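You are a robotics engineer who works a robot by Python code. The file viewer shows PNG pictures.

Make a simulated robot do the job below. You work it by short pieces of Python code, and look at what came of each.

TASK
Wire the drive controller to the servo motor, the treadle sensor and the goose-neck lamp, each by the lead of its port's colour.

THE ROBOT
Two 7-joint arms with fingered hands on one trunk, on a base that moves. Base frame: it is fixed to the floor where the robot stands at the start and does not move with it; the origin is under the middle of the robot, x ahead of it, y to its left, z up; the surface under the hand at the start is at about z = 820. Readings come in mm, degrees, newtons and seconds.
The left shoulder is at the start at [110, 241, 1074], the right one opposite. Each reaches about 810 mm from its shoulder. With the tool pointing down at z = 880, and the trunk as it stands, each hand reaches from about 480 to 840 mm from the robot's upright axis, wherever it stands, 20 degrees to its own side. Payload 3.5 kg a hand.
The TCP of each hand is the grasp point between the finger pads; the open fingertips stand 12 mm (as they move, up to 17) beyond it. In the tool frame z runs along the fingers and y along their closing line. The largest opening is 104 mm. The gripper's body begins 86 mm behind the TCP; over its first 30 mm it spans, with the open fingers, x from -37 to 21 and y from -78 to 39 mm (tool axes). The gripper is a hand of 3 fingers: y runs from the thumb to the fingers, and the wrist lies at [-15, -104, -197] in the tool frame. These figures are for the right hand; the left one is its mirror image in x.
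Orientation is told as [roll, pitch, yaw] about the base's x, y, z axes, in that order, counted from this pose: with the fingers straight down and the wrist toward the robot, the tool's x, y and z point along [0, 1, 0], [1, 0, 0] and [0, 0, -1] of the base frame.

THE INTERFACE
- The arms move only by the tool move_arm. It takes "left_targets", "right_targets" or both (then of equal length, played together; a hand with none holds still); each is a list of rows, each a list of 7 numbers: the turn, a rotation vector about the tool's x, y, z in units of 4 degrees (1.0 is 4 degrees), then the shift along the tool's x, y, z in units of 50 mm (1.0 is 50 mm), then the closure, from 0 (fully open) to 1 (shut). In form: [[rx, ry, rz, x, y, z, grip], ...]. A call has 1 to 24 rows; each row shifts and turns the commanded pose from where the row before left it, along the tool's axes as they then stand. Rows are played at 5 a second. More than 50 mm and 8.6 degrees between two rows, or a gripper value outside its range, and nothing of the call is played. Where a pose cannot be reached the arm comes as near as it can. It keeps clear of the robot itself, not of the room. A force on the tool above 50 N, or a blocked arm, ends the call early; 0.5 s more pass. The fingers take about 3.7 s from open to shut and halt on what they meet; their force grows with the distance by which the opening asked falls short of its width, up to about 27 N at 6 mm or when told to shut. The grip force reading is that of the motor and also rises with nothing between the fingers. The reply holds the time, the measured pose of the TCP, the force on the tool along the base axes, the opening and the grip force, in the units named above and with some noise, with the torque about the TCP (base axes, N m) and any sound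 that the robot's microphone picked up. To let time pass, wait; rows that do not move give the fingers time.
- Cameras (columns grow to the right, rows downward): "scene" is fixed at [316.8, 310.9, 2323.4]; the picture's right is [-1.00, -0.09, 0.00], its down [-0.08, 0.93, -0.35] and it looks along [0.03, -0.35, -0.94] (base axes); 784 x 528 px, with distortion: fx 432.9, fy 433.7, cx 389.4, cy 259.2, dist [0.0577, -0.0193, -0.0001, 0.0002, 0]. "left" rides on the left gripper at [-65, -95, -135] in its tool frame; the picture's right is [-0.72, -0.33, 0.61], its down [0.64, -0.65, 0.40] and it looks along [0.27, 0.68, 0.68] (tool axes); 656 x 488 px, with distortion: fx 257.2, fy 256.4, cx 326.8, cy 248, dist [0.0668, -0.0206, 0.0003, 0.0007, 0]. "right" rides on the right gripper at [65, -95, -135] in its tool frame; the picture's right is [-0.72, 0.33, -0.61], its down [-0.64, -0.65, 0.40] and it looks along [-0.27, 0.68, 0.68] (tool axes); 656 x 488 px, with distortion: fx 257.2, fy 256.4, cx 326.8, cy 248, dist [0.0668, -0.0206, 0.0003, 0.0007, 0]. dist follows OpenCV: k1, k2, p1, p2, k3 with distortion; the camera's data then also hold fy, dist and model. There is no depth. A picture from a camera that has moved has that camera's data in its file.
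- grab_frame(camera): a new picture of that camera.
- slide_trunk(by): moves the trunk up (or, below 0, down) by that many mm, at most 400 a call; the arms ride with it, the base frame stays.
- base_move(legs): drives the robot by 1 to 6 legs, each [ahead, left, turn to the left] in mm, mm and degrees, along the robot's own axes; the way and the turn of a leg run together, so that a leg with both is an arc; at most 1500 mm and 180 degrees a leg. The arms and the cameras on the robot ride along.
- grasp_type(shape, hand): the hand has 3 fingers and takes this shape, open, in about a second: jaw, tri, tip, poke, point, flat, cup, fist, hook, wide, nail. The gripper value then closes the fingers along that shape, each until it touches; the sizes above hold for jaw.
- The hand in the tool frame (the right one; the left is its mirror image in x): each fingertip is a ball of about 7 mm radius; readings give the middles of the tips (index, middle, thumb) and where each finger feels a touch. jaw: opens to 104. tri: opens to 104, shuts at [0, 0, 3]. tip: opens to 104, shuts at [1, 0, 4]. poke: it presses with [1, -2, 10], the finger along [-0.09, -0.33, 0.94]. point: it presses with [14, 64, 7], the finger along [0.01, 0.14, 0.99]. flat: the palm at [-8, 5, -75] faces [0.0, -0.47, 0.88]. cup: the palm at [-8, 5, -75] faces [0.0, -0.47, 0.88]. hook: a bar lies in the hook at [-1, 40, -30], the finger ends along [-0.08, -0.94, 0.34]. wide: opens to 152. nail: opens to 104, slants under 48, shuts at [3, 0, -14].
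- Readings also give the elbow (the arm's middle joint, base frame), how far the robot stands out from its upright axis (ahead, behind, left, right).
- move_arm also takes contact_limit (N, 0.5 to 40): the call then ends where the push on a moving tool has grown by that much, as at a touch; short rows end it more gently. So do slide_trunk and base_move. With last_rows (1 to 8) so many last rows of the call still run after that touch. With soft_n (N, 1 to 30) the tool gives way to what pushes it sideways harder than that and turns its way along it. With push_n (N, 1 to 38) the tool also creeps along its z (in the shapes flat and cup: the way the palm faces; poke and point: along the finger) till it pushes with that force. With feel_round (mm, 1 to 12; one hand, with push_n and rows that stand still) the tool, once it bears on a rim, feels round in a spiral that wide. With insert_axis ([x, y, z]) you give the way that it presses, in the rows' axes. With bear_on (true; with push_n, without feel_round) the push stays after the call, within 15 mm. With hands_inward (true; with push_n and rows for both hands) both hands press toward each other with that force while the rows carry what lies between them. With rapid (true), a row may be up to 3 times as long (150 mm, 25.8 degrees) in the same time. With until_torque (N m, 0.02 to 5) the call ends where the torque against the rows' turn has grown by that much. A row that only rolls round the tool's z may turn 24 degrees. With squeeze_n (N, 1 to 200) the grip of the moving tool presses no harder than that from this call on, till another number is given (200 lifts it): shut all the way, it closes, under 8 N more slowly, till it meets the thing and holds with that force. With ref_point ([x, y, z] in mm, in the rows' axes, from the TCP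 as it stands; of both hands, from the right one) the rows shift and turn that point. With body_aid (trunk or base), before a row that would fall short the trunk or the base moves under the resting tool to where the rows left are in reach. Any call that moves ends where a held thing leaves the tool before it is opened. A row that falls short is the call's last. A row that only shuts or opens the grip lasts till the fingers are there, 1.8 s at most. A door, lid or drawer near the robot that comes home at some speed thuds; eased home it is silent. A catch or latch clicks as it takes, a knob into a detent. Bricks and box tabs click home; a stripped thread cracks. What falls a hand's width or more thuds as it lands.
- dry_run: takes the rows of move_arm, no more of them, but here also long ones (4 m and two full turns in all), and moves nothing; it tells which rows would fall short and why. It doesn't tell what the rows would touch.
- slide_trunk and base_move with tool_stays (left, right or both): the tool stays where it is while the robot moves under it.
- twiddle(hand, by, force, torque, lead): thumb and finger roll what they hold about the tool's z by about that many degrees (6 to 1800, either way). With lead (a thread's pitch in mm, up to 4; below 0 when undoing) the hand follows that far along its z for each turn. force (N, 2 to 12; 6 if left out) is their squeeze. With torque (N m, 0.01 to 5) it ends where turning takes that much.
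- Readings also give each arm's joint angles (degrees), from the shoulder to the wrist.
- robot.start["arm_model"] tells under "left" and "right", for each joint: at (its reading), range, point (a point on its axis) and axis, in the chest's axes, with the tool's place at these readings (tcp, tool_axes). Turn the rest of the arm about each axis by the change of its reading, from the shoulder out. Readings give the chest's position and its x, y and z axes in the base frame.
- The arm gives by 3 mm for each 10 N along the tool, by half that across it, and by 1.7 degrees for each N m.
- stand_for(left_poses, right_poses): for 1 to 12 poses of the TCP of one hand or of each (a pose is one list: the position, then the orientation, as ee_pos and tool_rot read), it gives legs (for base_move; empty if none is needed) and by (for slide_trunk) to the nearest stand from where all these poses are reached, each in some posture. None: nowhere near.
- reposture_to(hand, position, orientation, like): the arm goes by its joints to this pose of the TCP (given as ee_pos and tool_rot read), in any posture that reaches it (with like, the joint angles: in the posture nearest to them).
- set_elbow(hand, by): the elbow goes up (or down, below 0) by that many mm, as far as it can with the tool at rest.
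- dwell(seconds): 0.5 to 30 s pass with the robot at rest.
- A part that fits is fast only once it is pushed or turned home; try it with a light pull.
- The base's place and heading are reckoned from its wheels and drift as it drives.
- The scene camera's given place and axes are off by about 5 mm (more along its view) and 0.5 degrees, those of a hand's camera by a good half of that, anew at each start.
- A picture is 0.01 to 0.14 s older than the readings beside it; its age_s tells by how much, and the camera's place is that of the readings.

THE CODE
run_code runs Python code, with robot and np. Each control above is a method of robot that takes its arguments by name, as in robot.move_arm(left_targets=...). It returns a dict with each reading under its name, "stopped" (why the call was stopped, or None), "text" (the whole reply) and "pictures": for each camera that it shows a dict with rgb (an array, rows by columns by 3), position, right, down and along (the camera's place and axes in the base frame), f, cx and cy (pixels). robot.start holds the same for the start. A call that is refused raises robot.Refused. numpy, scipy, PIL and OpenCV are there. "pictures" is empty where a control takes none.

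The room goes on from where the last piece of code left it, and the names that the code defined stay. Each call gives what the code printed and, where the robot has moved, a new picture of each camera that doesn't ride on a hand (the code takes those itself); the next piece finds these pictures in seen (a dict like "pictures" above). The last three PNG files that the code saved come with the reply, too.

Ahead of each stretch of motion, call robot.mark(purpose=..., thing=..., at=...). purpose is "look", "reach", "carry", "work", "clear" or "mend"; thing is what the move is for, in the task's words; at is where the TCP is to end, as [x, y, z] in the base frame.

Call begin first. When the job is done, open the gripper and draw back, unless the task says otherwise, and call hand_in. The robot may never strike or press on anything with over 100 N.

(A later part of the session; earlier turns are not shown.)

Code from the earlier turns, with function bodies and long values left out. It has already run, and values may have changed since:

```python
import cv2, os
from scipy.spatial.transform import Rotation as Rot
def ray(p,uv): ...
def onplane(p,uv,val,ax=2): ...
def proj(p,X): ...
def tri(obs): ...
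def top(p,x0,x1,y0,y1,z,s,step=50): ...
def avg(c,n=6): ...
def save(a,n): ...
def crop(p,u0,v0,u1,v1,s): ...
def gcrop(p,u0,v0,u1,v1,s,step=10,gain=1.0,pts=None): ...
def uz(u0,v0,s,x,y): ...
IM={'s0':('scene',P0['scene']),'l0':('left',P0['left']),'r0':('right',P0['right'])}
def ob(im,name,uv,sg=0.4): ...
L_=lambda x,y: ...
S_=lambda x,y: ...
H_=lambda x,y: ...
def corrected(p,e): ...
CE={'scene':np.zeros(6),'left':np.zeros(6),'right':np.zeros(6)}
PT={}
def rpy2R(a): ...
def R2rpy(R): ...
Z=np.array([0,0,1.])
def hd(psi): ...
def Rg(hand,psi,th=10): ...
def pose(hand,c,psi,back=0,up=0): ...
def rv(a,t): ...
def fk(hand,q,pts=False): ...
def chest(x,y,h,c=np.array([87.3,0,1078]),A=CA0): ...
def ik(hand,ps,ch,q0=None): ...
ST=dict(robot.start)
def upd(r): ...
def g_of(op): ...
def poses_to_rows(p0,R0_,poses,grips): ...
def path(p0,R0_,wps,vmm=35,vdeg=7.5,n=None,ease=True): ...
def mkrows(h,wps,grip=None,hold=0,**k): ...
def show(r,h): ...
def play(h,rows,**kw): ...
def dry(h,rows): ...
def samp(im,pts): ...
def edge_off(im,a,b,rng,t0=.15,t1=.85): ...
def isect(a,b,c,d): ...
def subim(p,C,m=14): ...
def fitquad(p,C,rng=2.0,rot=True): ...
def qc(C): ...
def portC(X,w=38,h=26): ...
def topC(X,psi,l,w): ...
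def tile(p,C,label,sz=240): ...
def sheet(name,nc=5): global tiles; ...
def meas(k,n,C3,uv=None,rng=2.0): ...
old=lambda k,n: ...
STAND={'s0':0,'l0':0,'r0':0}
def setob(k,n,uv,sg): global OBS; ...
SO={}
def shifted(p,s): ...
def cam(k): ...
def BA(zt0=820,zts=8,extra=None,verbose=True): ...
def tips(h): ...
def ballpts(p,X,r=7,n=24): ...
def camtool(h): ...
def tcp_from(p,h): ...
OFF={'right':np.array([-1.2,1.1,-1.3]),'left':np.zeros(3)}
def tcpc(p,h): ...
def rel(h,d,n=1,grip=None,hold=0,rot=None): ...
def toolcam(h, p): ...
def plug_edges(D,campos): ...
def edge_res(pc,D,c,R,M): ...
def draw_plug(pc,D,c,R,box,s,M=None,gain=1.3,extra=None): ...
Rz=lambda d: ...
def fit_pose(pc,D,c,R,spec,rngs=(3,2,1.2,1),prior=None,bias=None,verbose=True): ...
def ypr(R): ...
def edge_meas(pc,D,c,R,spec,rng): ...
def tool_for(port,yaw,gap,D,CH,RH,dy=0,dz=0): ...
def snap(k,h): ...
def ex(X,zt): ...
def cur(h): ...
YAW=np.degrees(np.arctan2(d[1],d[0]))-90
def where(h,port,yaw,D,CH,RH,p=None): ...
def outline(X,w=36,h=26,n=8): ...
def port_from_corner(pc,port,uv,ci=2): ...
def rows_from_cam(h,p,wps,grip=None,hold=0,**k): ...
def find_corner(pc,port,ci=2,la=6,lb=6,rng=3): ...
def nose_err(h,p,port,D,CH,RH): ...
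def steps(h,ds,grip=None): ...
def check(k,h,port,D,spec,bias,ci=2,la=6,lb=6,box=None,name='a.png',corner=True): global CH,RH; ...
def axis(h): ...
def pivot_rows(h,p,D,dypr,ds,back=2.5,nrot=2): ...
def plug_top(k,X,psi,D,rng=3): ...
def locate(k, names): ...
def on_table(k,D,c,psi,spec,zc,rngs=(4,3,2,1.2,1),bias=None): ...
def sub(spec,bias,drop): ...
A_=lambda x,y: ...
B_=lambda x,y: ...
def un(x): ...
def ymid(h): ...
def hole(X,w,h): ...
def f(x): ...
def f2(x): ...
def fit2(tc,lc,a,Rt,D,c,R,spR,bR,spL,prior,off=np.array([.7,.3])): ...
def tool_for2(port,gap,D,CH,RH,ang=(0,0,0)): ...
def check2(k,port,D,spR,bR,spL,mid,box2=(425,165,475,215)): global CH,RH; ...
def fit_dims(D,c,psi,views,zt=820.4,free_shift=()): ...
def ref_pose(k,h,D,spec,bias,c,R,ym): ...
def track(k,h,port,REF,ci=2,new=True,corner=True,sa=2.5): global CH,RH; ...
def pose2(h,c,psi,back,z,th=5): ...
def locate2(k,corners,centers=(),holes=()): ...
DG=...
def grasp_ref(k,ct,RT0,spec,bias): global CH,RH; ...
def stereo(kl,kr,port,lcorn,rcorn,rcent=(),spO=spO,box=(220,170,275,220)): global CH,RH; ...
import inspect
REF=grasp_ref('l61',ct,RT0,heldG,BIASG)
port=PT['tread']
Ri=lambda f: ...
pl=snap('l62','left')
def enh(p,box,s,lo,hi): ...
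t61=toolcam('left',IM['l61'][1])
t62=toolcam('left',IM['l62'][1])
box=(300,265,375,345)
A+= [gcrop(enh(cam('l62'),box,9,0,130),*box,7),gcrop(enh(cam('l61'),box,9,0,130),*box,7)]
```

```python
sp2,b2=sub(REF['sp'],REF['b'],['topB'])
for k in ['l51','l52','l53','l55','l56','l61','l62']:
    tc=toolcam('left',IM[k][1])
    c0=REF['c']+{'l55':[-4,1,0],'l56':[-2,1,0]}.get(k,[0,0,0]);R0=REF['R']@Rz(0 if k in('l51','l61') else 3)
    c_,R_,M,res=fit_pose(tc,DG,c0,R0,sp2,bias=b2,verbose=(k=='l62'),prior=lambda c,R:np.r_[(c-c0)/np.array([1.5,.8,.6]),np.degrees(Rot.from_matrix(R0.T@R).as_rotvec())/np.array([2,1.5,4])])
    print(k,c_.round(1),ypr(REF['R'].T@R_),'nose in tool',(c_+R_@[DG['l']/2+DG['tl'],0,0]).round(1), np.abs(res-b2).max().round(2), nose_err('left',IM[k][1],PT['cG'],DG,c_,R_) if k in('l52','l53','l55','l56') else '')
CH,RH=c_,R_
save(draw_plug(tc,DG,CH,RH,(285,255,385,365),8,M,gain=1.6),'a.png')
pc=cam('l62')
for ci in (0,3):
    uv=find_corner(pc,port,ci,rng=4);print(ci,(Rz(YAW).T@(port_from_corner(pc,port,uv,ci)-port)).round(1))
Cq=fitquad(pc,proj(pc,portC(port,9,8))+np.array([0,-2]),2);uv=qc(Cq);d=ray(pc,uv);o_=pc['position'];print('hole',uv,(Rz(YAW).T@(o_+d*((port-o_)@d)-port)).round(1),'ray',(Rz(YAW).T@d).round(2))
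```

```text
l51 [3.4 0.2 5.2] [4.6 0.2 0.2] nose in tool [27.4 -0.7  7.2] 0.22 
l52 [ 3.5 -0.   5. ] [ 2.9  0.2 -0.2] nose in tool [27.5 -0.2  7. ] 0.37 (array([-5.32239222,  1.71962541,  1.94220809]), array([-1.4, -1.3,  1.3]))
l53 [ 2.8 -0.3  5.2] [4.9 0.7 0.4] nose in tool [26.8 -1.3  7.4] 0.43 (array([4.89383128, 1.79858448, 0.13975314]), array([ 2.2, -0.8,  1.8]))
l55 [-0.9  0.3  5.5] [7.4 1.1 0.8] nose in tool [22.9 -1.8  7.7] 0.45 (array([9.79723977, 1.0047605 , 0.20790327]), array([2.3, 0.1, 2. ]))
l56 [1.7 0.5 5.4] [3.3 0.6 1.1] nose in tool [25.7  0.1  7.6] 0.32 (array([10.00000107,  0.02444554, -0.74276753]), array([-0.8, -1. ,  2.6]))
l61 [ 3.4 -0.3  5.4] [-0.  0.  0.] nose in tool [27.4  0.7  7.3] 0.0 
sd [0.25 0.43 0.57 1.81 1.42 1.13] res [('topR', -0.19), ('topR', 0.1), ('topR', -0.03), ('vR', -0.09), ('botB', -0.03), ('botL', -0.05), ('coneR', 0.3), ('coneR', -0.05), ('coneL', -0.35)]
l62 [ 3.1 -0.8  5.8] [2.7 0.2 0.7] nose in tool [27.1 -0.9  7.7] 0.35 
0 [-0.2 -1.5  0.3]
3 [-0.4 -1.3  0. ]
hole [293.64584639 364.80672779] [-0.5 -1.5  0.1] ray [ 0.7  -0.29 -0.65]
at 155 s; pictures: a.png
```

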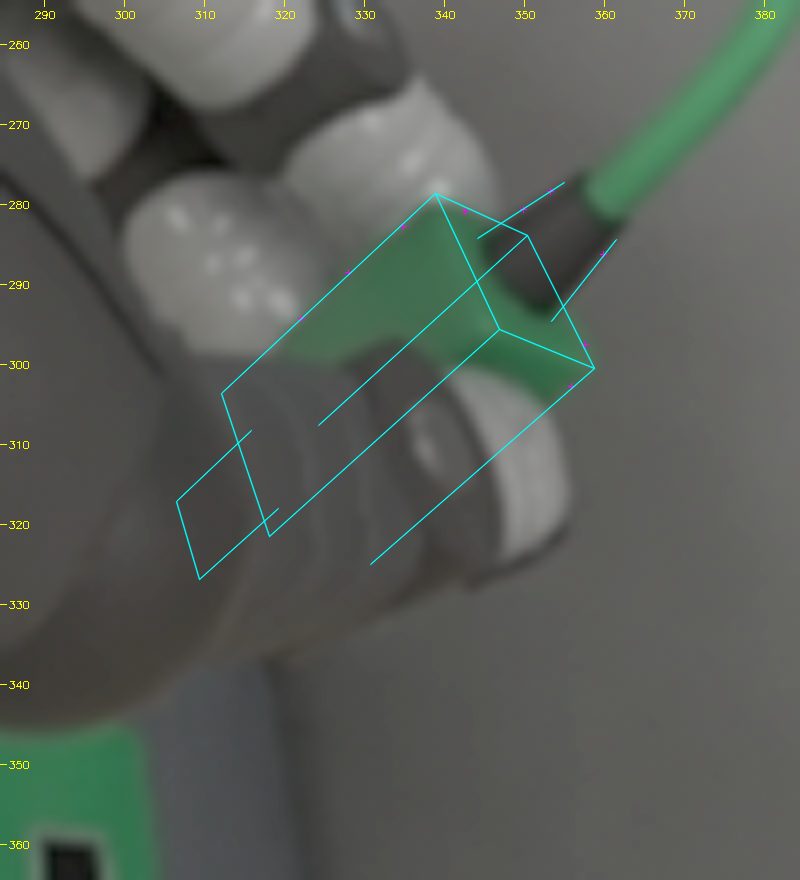

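```python
im=pc['rgb'].astype(float)
def line3(a,b,z,rng=2.5,ch=False):
    a=np.array(a,float);b=np.array(b,float);P=[]
    I=im-im.mean(2,keepdims=True) if ch else im
    for t in np.linspace(0,.85,7):
        o,n,g=edge_off(I,a,b,rng,t,t+.15);P.append(onplane(pc,a+(t+.075)*(b-a)+o*n,z))
    P=np.array(P);f=np.polyfit(P[:,1],P[:,0],1);return round(-np.degrees(np.arctan(f[0])),2),((P-port)@hd(YAW)).round(1)
print('foot',line3((320,348),(332.5,425),820.4))
print('patch top',line3((280,348),(283,386),873.4,ch=True),'patch bottom',line3((302,348),(307.5,387),847.4,ch=True))
print('top edge',line3((249.5,338),(249.5,435),900))
save(gcrop(pc,180,310,350,488,5,gain=1.8),'a.png')
```

```text
foot (np.float64(10.88), array([ 2.6,  2.9,  3.2,  3.4,  3.1, -0.3,  1. ]))
patch top (np.float64(8.49), array([ 0.1,  0. ,  0.1,  0.1, -0. ,  0. ,  0.1])) patch bottom (np.float64(7.98), array([-0.3, -0.3, -0.1, -0.1, -0.1, -0.2, -0.1]))
top edge (np.float64(7.64), array([4.9, 4.9, 5.4, 5.2, 5.6, 5.6, 5.7]))
at 155 s; pictures: a.png
```

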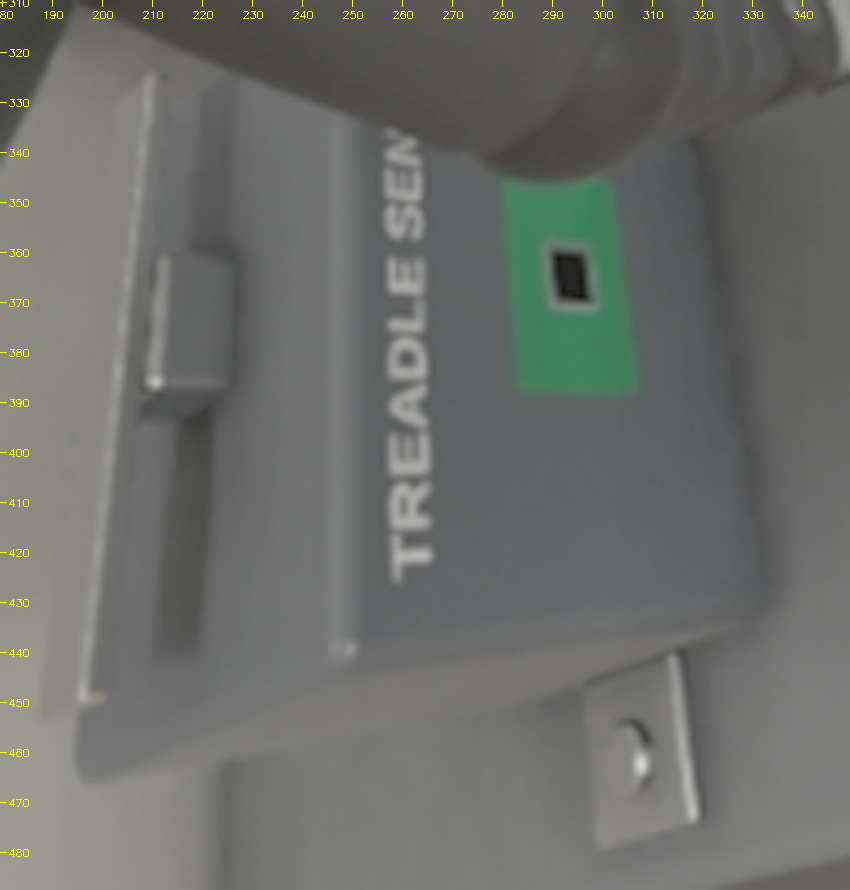

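```python
port=PT['tread']+Rz(YAW)@np.array([-.3,-1.45,0])
REF2=dict(c=CH.copy(),R=RH.copy(),sp=sp2,b=b2,D=DG,ym=ymid('left'))
pT,RT=tool_for2(port,6.5,DG,CH,RH,(0,0,.8));print(pT.round(1),R2rpy(RT).round(1))
robot.mark(purpose='carry',thing='green lead, second plug, to the treadle sensor',at=[float(v) for v in pT])
rows=rows_from_cam('left',pl,[(pT-hd(YAW)*16+Z*5,RT),(pT,RT)],vmm=13,hold=1)
r=play('left',rows);print(r['stopped'])
p,pv,e,o=track('l63','left',port,REF2,ci=3,sa=1.5)
```

```text
[658.5 435.8 866. ] [-2.6 -0.2  8.6]
time_s: 157.2 | ee_pos: [658.2, 438.0, 865.7] | tool_rot: [4.5, -1.5, -82.1] | ft_force: [-0.1, -0.2, 0.0] | ft_torque: [-0.02, 0.0, 0.01] | opening: 6.4 | finger_force: 15.4 | fingertips: [[-6.0, 10.3, 4.8], [9.8, 10.7, 4.4], [0.7, -14.5, 3.4]] | touch: [[-5.9, 6.1, 4.0], [11.1, 6.3, 3.5], [-0.1, -9.0, 4.3]] | joint angles: [103.8, 49.2, -92.2, 77.6, 124.3, -67.2, -70.9] | elbow: [369.4, 616.9, 1073.9] | left joints allow a turn about the tool's z of: [110.0, -220.0] | chest position: [199.1, 137.4, 1081.5]
None
l63 tcp by camera [657.8 437.2 867.2] [-2.7 -0.   8.5]
sd [0.24 0.42 0.54 1.36 1.38 1.1 ] res [('topR', -0.1), ('topR', 0.21), ('topR', 0.02), ('vR', -0.0), ('botB', 0.04), ('botL', -0.24), ('coneR', 0.15), ('coneR', -0.04), ('coneL', -0.3)]
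tool [ 3.1 -0.8  5.8] since grasp [-0.   0.1 -0. ] [-0.1  0.2  0.1]
nose by corner [-7.4  1.8  0.6] [-0.2  0.4  0.8] by readings [-7.1  1.4  1.1]
at 157 s; pictures: scene, a.png
```

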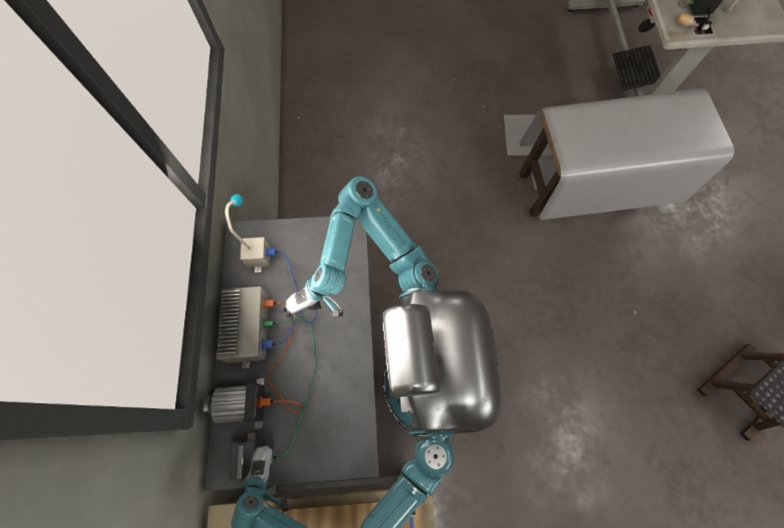

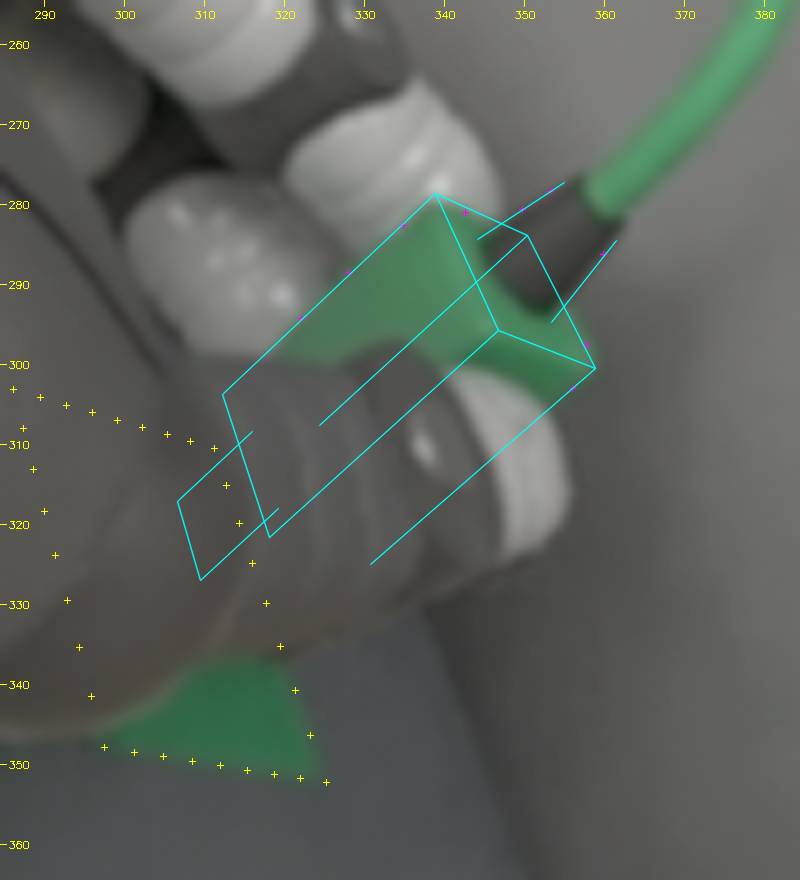

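```python
robot.mark(purpose='work',thing='green plug into the treadle sensor port',at=[float(v) for v in pT+hd(YAW)*17])
ds=[[2,-.7,-.35],[2,-.65,-.35]]+[[1.7,0,0]]*5
r=play('left',steps('left',ds),contact_limit=7);print(r['stopped'])
p,pv,e,o=track('l64','left',port,REF2,ci=3,sa=1.5)
```

```text
time_s: 159.1 | ee_pos: [665.0, 445.8, 864.5] | tool_rot: [4.4, -1.5, -82.1] | ft_force: [-4.2, -1.6, -0.7] | ft_torque: [-0.01, 0.02, 0.05] | opening: 6.3 | finger_force: 14.9 | fingertips: [[-7.4, 10.4, 4.8], [9.8, 10.7, 4.4], [-0.9, -14.5, 3.2]] | touch: [[-7.7, 6.1, 4.8], [10.7, 6.1, 4.1], [-0.5, -8.8, 3.8]] | joint angles: [103.3, 48.1, -91.6, 74.0, 124.8, -68.9, -73.0] | elbow: [377.6, 611.9, 1070.5] | left joints allow a turn about the tool's z of: [100.0, -220.0] | chest position: [197.8, 138.5, 1082.1]
None
l64 tcp by camera [664.7 444.6 865.2] [-2.7 -0.   8.5]
sd [0.23 0.39 0.52 1.36 1.37 1.1 ] res [('topR', -0.28), ('topR', 0.03), ('topR', 0.17), ('vR', 0.01), ('botB', 0.05), ('botL', -0.12), ('coneR', 0.17), ('coneR', -0.08), ('coneL', -0.31)]
tool [ 2.7 -0.6  5.8] since grasp [-0.4 -0.2 -0.1] [ 0.1 -0.  -0. ]
nose by corner [-1.   9.2 -3. ] [-0.1  0.1  0.6] by readings [ 0.4  7.6 -0.9]
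at 159 s; pictures: scene, a.png
```

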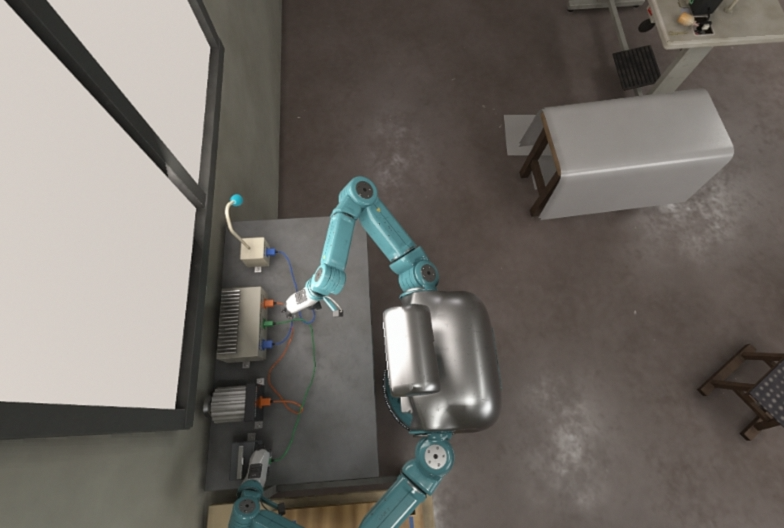

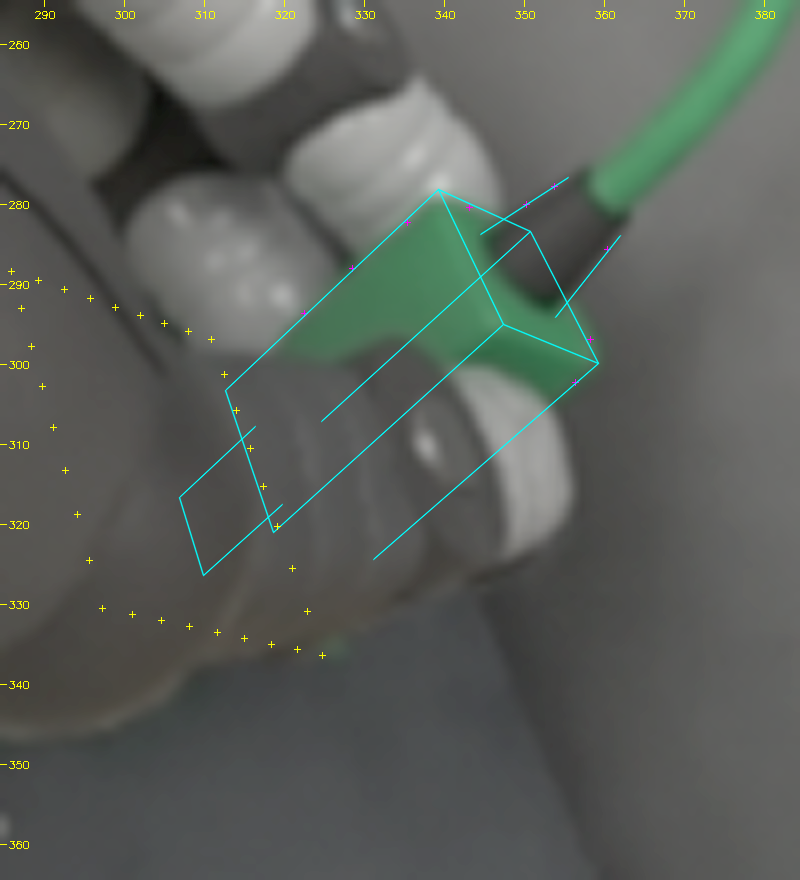

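```python
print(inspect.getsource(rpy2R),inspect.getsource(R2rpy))
R0=np.array([[0,1,0],[1,0,0],[0,0,-1.]]).T
import types,dis
def gl(f):
    s=set()
    def rec(co):
        for i in dis.get_instructions(co):
            if i.opname=='LOAD_GLOBAL': s.add(i.argval)
        for k_ in co.co_consts:
            if isinstance(k_,types.CodeType): rec(k_)
    rec(f.__code__);return s
used={}
for nm_,f_ in list(globals().items()):
    if isinstance(f_,types.FunctionType) and f_.__globals__ is globals():
        for g_ in gl(f_):
            if g_ in globals() and not callable(globals()[g_]) and not isinstance(globals()[g_],types.ModuleType): used.setdefault(g_,[]).append(nm_)
print(used)
a_,Rc_=cur('left');print(a_.round(1),R2rpy(Rc_).round(1),R2rpy(tcpc(p,'left')[1]).round(1),ST['left_tool_rot']);print(Rc_.round(2))
print(nose_err('left',p,port,DG,CH,RH))
pr=snap('r64','right');save(gcrop(pr,20,0,140,70,10,gain=1.8),'b.png')
save(draw_plug(toolcam('left',p),DG,CH,RH,(285,255,385,365),8,gain=1.9,extra=proj(cam('l64'),outline(port))),'a.png')
```

```text
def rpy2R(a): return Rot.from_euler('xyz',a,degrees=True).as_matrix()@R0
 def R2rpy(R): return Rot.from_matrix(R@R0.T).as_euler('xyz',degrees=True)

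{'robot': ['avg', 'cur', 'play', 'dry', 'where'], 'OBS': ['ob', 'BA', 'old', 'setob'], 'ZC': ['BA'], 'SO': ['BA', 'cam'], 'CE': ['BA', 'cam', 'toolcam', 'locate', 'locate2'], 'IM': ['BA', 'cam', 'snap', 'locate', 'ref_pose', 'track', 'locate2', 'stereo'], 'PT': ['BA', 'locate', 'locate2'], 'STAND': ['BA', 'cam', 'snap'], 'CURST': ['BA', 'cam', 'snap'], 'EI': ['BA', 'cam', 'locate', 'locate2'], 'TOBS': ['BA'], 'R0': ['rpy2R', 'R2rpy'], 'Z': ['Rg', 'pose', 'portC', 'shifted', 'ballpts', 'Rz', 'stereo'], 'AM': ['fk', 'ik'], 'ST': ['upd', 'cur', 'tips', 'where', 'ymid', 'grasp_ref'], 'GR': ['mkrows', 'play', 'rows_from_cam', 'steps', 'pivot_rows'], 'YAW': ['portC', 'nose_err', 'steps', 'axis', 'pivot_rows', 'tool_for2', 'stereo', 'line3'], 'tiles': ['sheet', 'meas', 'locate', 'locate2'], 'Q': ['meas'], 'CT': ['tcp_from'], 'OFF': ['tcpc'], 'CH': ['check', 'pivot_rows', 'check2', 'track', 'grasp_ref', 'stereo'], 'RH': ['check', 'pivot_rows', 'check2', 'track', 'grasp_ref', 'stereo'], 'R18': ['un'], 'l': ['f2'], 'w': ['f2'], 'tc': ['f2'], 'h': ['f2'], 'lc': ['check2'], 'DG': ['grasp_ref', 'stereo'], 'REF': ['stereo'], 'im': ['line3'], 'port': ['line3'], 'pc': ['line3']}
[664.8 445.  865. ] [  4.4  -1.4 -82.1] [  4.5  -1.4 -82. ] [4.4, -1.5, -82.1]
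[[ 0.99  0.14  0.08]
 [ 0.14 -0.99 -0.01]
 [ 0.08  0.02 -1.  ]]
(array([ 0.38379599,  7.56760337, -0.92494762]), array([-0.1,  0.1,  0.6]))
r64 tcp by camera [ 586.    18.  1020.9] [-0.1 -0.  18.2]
at 159 s; pictures: b.png, a.png
```

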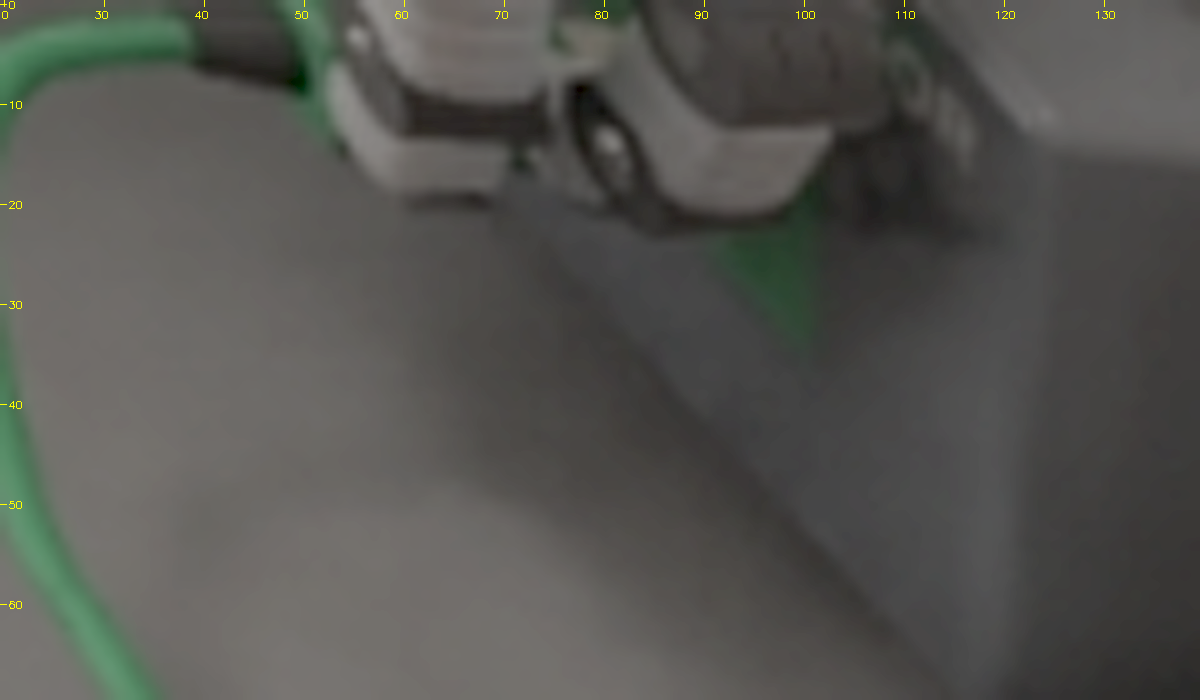

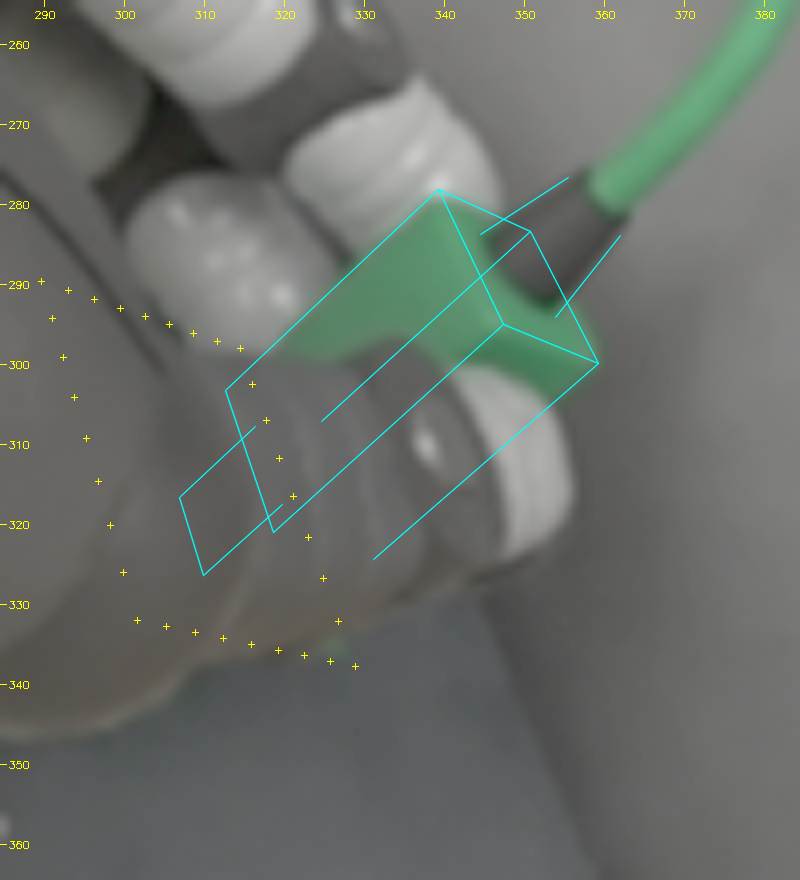

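```python
robot.mark(purpose='mend',thing='green plug back onto the axis of the treadle sensor port',at=[float(v) for v in pT+hd(YAW)*3.5])
r=play('left',steps('left',[[-3,-.5,.2],[-.8,-4,.6],[0,-3.1,.4],[0,0,0]]));print(r['stopped'])
p,pv,e,o=track('l65','left',port,REF2,ci=3,sa=1.5)
```

```text
time_s: 160.2 | ee_pos: [663.3, 440.4, 866.9] | tool_rot: [4.5, -1.5, -82.0] | ft_force: [0.2, -1.0, -0.4] | ft_torque: [-0.02, 0.01, 0.0] | opening: 6.2 | finger_force: 15.0 | fingertips: [[-7.4, 10.4, 4.8], [10.2, 11.9, 3.1], [0.1, -13.0, 3.0]] | touch: [[-6.8, 6.1, 4.7], [11.1, 7.3, 3.9], [0.2, -7.6, 2.8]] | joint angles: [104.5, 48.2, -93.5, 75.7, 125.4, -67.3, -72.1] | elbow: [374.4, 612.9, 1074.7] | left joints allow a turn about the tool's z of: [110.0, -220.0] | chest position: [198.2, 138.6, 1082.6]
None
l65 tcp by camera [663.8 438.5 865. ] [  4.6  -1.3 -82. ]
sd [0.26 0.45 0.59 1.35 1.4  1.1 ] res [('topR', -0.07), ('topR', 0.28), ('topR', 0.0), ('vR', -0.0), ('botB', 0.04), ('botL', -0.25), ('coneR', 0.1), ('coneR', 0.01), ('coneL', -0.3)]
tool [ 3.3 -0.4  5.9] since grasp [ 0.1 -0.4 -0.1] [-2.3 -0.   0.1]
nose by corner [-0.8  0.2 -0.9] [-2.4  0.1  0.8] by readings [-0.8  0.5 -1. ]
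at 160 s; pictures: scene, a.png
```

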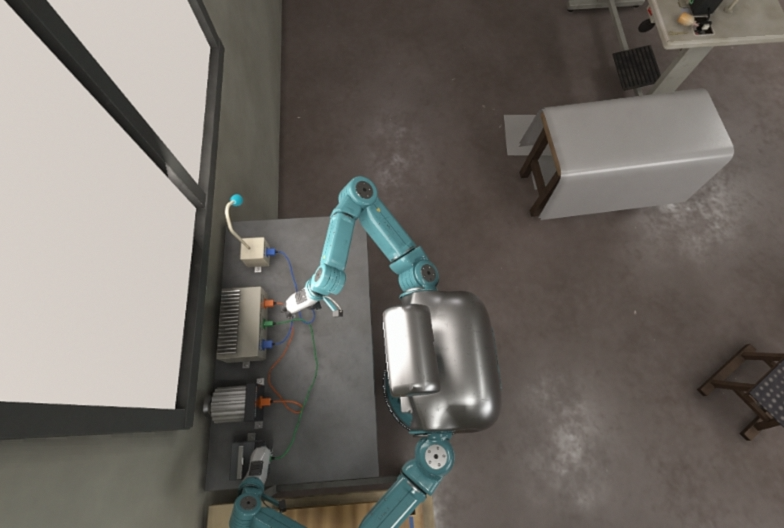

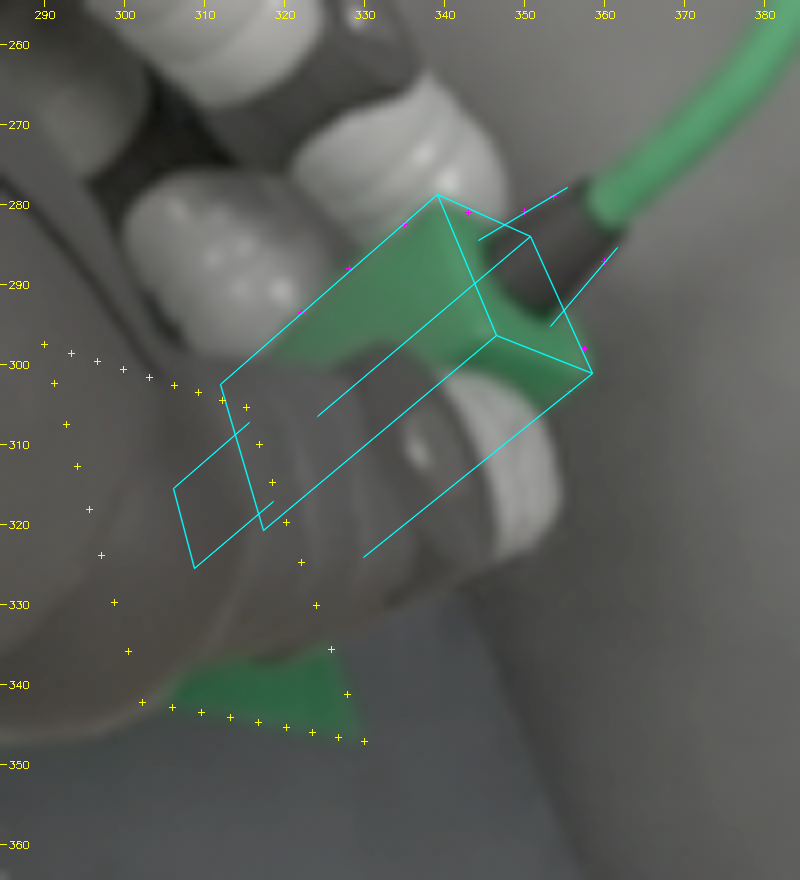

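```python
robot.mark(purpose='work',thing='green plug into the treadle sensor port',at=[float(v) for v in pT+hd(YAW)*17])
r=play('left',steps('left',[[.3,-.1,.7]]+[[1.5,0,0]]*4),contact_limit=7);print(r['stopped'])
p,pv,e,o=track('l66','left',port,REF2,ci=3,sa=1.5)
```

```text
time_s: 161.7 | ee_pos: [668.3, 441.5, 866.2] | tool_rot: [4.4, -1.5, -82.1] | ft_force: [-3.5, -1.2, 1.4] | ft_torque: [-0.06, -0.01, 0.01] | opening: 7.4 | finger_force: 15.3 | fingertips: [[-7.4, 10.9, 5.8], [10.6, 12.1, 3.2], [-0.7, -13.2, 2.7]] | touch: [[-6.7, 5.6, 4.5], [9.8, 6.8, 3.0], [-1.0, -8.5, 2.8]] | joint angles: [104.3, 47.0, -93.1, 73.5, 125.7, -68.2, -72.8] | elbow: [380.0, 608.6, 1075.5] | left joints allow a turn about the tool's z of: [100.0, -230.0] | chest position: [197.8, 138.5, 1082.6]
None
l66 tcp by camera [669.  437.7 866.8] [  4.5  -1.3 -82. ]
sd [0.23 0.4  0.53 1.38 1.43 1.13] res [('topR', -0.25), ('topR', 0.17), ('topR', 0.02), ('vR', -0.06), ('botB', -0.0), ('botL', -0.13), ('coneR', 0.19), ('coneR', -0.06), ('coneL', -0.31)]
tool [2.3 0.1 5.9] since grasp [-0.8 -0.8 -0.2] [-2.5 -0.2  0.3]
nose by corner [ 2.9 -0.3 -0.3] [-2.6  0.   1. ] by readings [ 3.2 -1.6  0.7]
at 162 s; pictures: scene, a.png
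```

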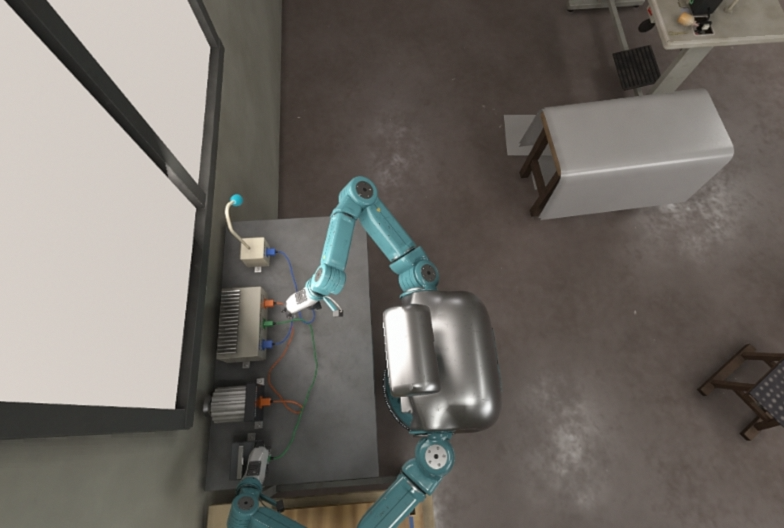

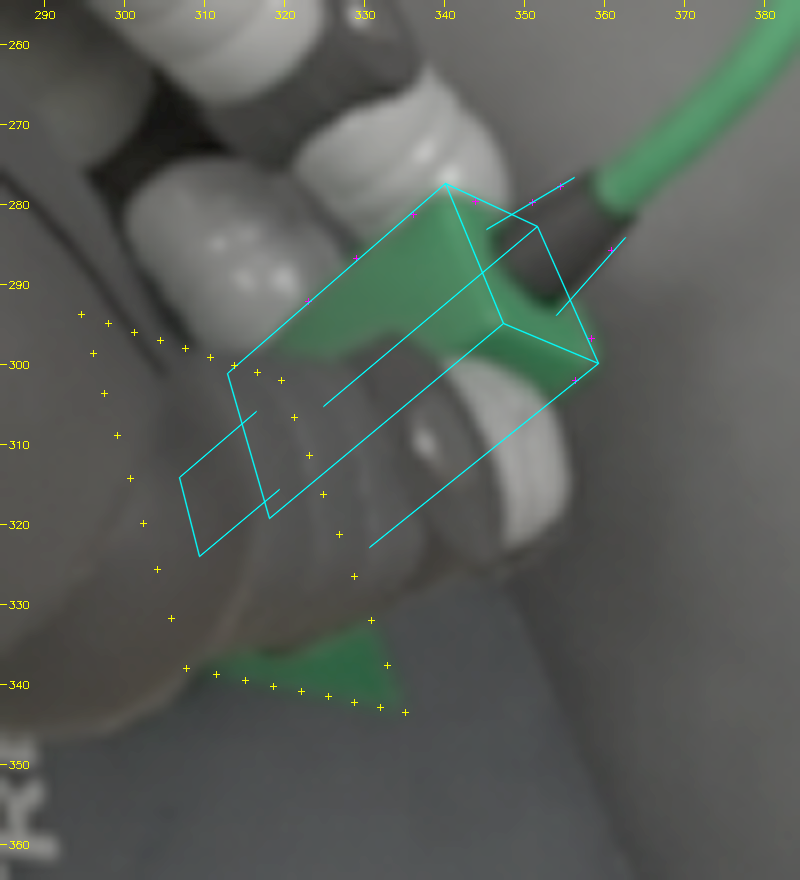

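```python
r=play('left',steps('left',[[1.85,-.25,0]]*2+[[1.85,0,0]]*6),contact_limit=22);print(r['stopped']);print([l_ for l_ in r['text'].split('\n') if 'heard' in l_ or 'sound' in l_])
p,pv,e,o=track('l67','left',port,REF2,ci=3,sa=1.5)
```

```text
time_s: 163.9 | ee_pos: [676.5, 439.2, 866.4] | tool_rot: [3.9, -1.4, -82.7] | ft_force: [-17.9, -3.4, 0.8] | ft_torque: [-0.03, 0.02, -0.19] | opening: 7.1 | finger_force: 14.7 | fingertips: [[-4.5, 12.3, 5.4], [10.5, 12.0, 3.2], [-3.2, -11.7, 2.8]] | touch: [[-6.2, 7.4, 5.2], [11.6, 9.5, 4.9], [-3.3, -8.1, 3.2]] | joint angles: [103.7, 44.2, -92.3, 68.6, 126.2, -70.4, -74.7] | elbow: [392.2, 597.9, 1074.2] | left joints allow a turn about the tool's z of: [50.0, -240.0] | chest position: [196.3, 137.9, 1082.2] | heard: snap
None
['heard: snap']
l67 tcp by camera [678.1 438.3 866.9] [  3.9  -1.4 -82.7]
sd [0.29 0.51 0.63 1.47 2.41 1.95] res [('topR', 0.05), ('topR', 0.1), ('topR', -0.12), ('vR', -0.12), ('botB', -0.04), ('botL', -0.41), ('coneR', 0.23), ('coneR', -0.05), ('coneL', -0.32)]
tool [0.3 0.5 6. ] since grasp [-2.8 -1.3 -0.4] [2.8 1.9 0.5]
nose by corner [ 9.9 -0.7 -1. ] [1.9 2.7 1.2] by readings [10.2 -0.9 -0.7]
at 164 s; pictures: scene, a.png
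```

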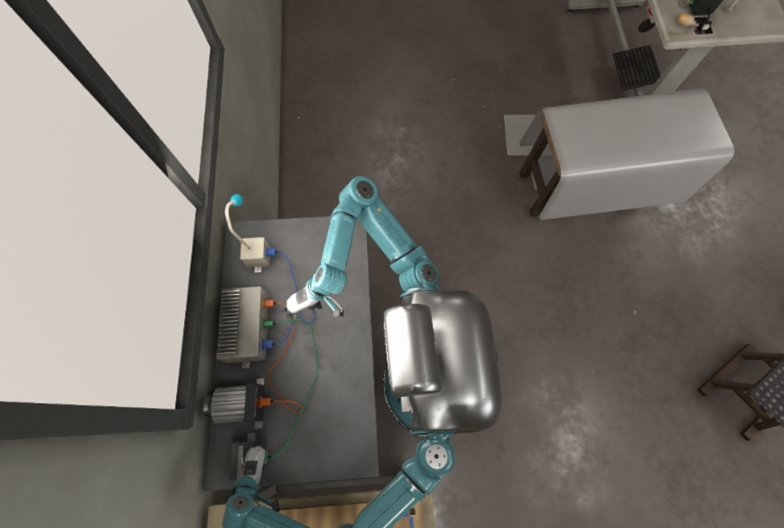

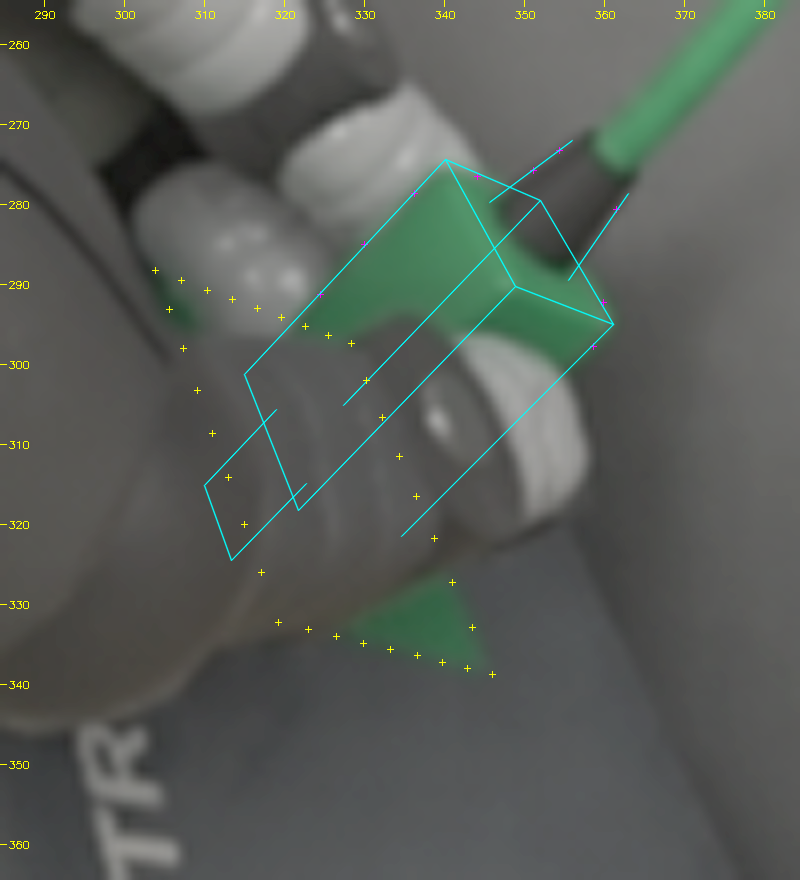

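```python
robot.mark(purpose='work',thing='light pull on the green plug in the treadle sensor',at=[float(v) for v in tcpc(p,'left')[0]-hd(YAW)*3])
r=play('left',steps('left',[[-2.6,-.15,.05]]*3+[[-1.05,0,0]]*4+[[0,0,0]]*2),contact_limit=24);print(r['stopped'])
p,pv,e,o=track('l68','left',port,REF2,ci=3,sa=1.5)
```

```text
time_s: 165.8 | ee_pos: [675.5, 438.4, 866.2] | tool_rot: [4.6, -1.5, -82.1] | ft_force: [3.7, 1.4, -0.7] | mean force: [4.45, 0.03, -0.42] | ft_torque: [0.0, -0.02, -0.04] | opening: 7.3 | finger_force: 15.0 | fingertips: [[-5.5, 10.8, 5.1], [10.5, 12.0, 3.2], [-1.1, -13.9, 2.9]] | touch: [[-4.8, 7.0, 4.9], [9.5, 6.7, 3.4], [-1.4, -8.6, 2.7]] | joint angles: [103.8, 46.0, -92.2, 72.0, 125.2, -68.5, -73.1] | elbow: [385.2, 605.4, 1072.0] | left joints allow a turn about the tool's z of: [100.0, -230.0] | chest position: [199.1, 137.6, 1081.8]
None
l68 tcp by camera [676.2 438.3 865.4] [  4.8  -1.3 -81.9]
sd [0.23 0.4  0.52 1.37 1.48 1.22] res [('topR', -0.18), ('topR', 0.02), ('topR', 0.04), ('vR', -0.05), ('botB', -0.01), ('botL', -0.05), ('coneR', 0.23), ('coneR', -0.08), ('coneL', -0.31)]
tool [ 2.8 -0.1  6. ] since grasp [-0.3 -0.6 -0.3] [2.3 0.5 0.2]
nose by corner [10.5 -0.3 -1. ] [2.2 0.4 0.9] by readings [11.   0.1 -0.9]
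at 166 s; pictures: scene, a.png
```

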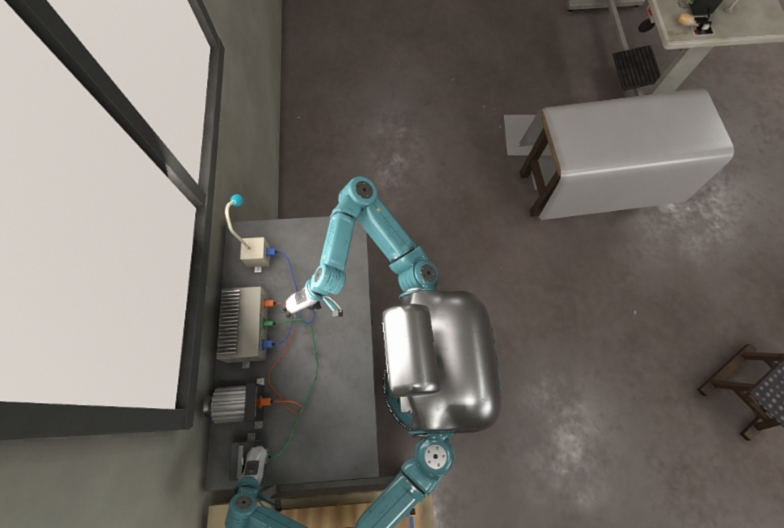

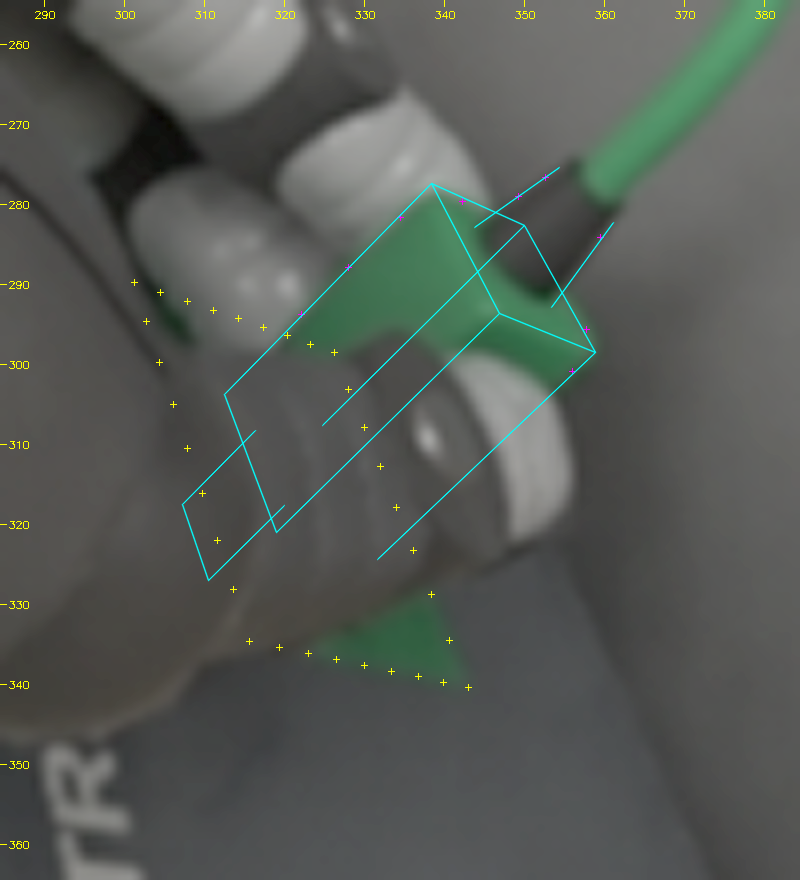

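```python
a,Rt=cur('left');end=a-hd(YAW)*75+Z*125
robot.mark(purpose='clear',thing='green plug in the treadle sensor',at=[float(v) for v in end])
wps=[(a-hd(YAW)*11+Z*24,Rt),(end,Rt)]
gfun=lambda t:float(g_of(25)+(g_of(60)-g_of(25))*np.clip((t-.25)/.6,0,1))
rows=mkrows('left',wps,vmm=18,grip=gfun)
dry('left',rows)
r=play('left',[[0,0,0,0,0,0,float(g_of(25))]]);print(r['stopped'])
if r['left_opening']>19 and r['left_finger_force']<1.5:
    r=play('left',rows);print(r['stopped'])
pl=snap('l69','left');pr=snap('r69','right')
save(cv2.resize(pl['rgb'],None,fx=2,fy=2,interpolation=cv2.INTER_CUBIC),'b.png')
save(cv2.resize(pr['rgb'],None,fx=2,fy=2,interpolation=cv2.INTER_CUBIC),'c.png')
```

```text
10 rows: every row is in reach
left fingertips at the last pose, as now bent (base frame): [[596.0, 416.0, 987.0], [611.0, 417.0, 989.0], [596.0, 441.0, 988.0]]
time_s: 167.6 | ee_pos: [675.0, 438.5, 866.1] | tool_rot: [4.6, -1.5, -82.1] | ft_force: [-1.0, -1.2, 0.4] | mean force: [0.21, 0.27, -0.27] | ft_torque: [-0.01, -0.01, -0.04] | opening: 24.7 | finger_force: 0.0 | fingertips: [[-5.5, 20.1, 3.9], [10.8, 21.1, 3.4], [0.0, -21.1, 3.1]] | touch: [-, [19.8, 34.7, -5.9], -] | joint angles: [103.7, 45.9, -92.1, 71.9, 125.2, -68.6, -73.1] | elbow: [385.2, 605.4, 1072.0] | left joints allow a turn about the tool's z of: [70.0, -230.0] | chest position: [197.7, 137.7, 1082.9]
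None
time_s: 170.0 | ee_pos: [598.1, 427.5, 991.7] | tool_rot: [4.6, -1.5, -82.1] | ft_force: [0.2, 0.3, -1.0] | ft_torque: [0.01, 0.01, -0.02] | opening: 60.7 | finger_force: 0.1 | fingertips: [[-6.1, 36.9, 3.7], [11.0, 37.5, 4.2], [0.0, -38.0, 2.9]] | joint angles: [117.6, 57.5, -88.1, 93.2, 126.2, -75.9, -55.1] | elbow: [331.0, 643.1, 1120.9] | left joints allow a turn about the tool's z of: [120.0, -230.0] | chest position: [199.4, 138.6, 1083.7]
None
l69 tcp by camera [598.5 427.1 991.1] [  4.8  -1.3 -81.9]
r69 tcp by camera [ 586.3   18.2 1020.7] [-0.1 -0.  18.2]
at 170 s; pictures: scene, b.png, c.png
```

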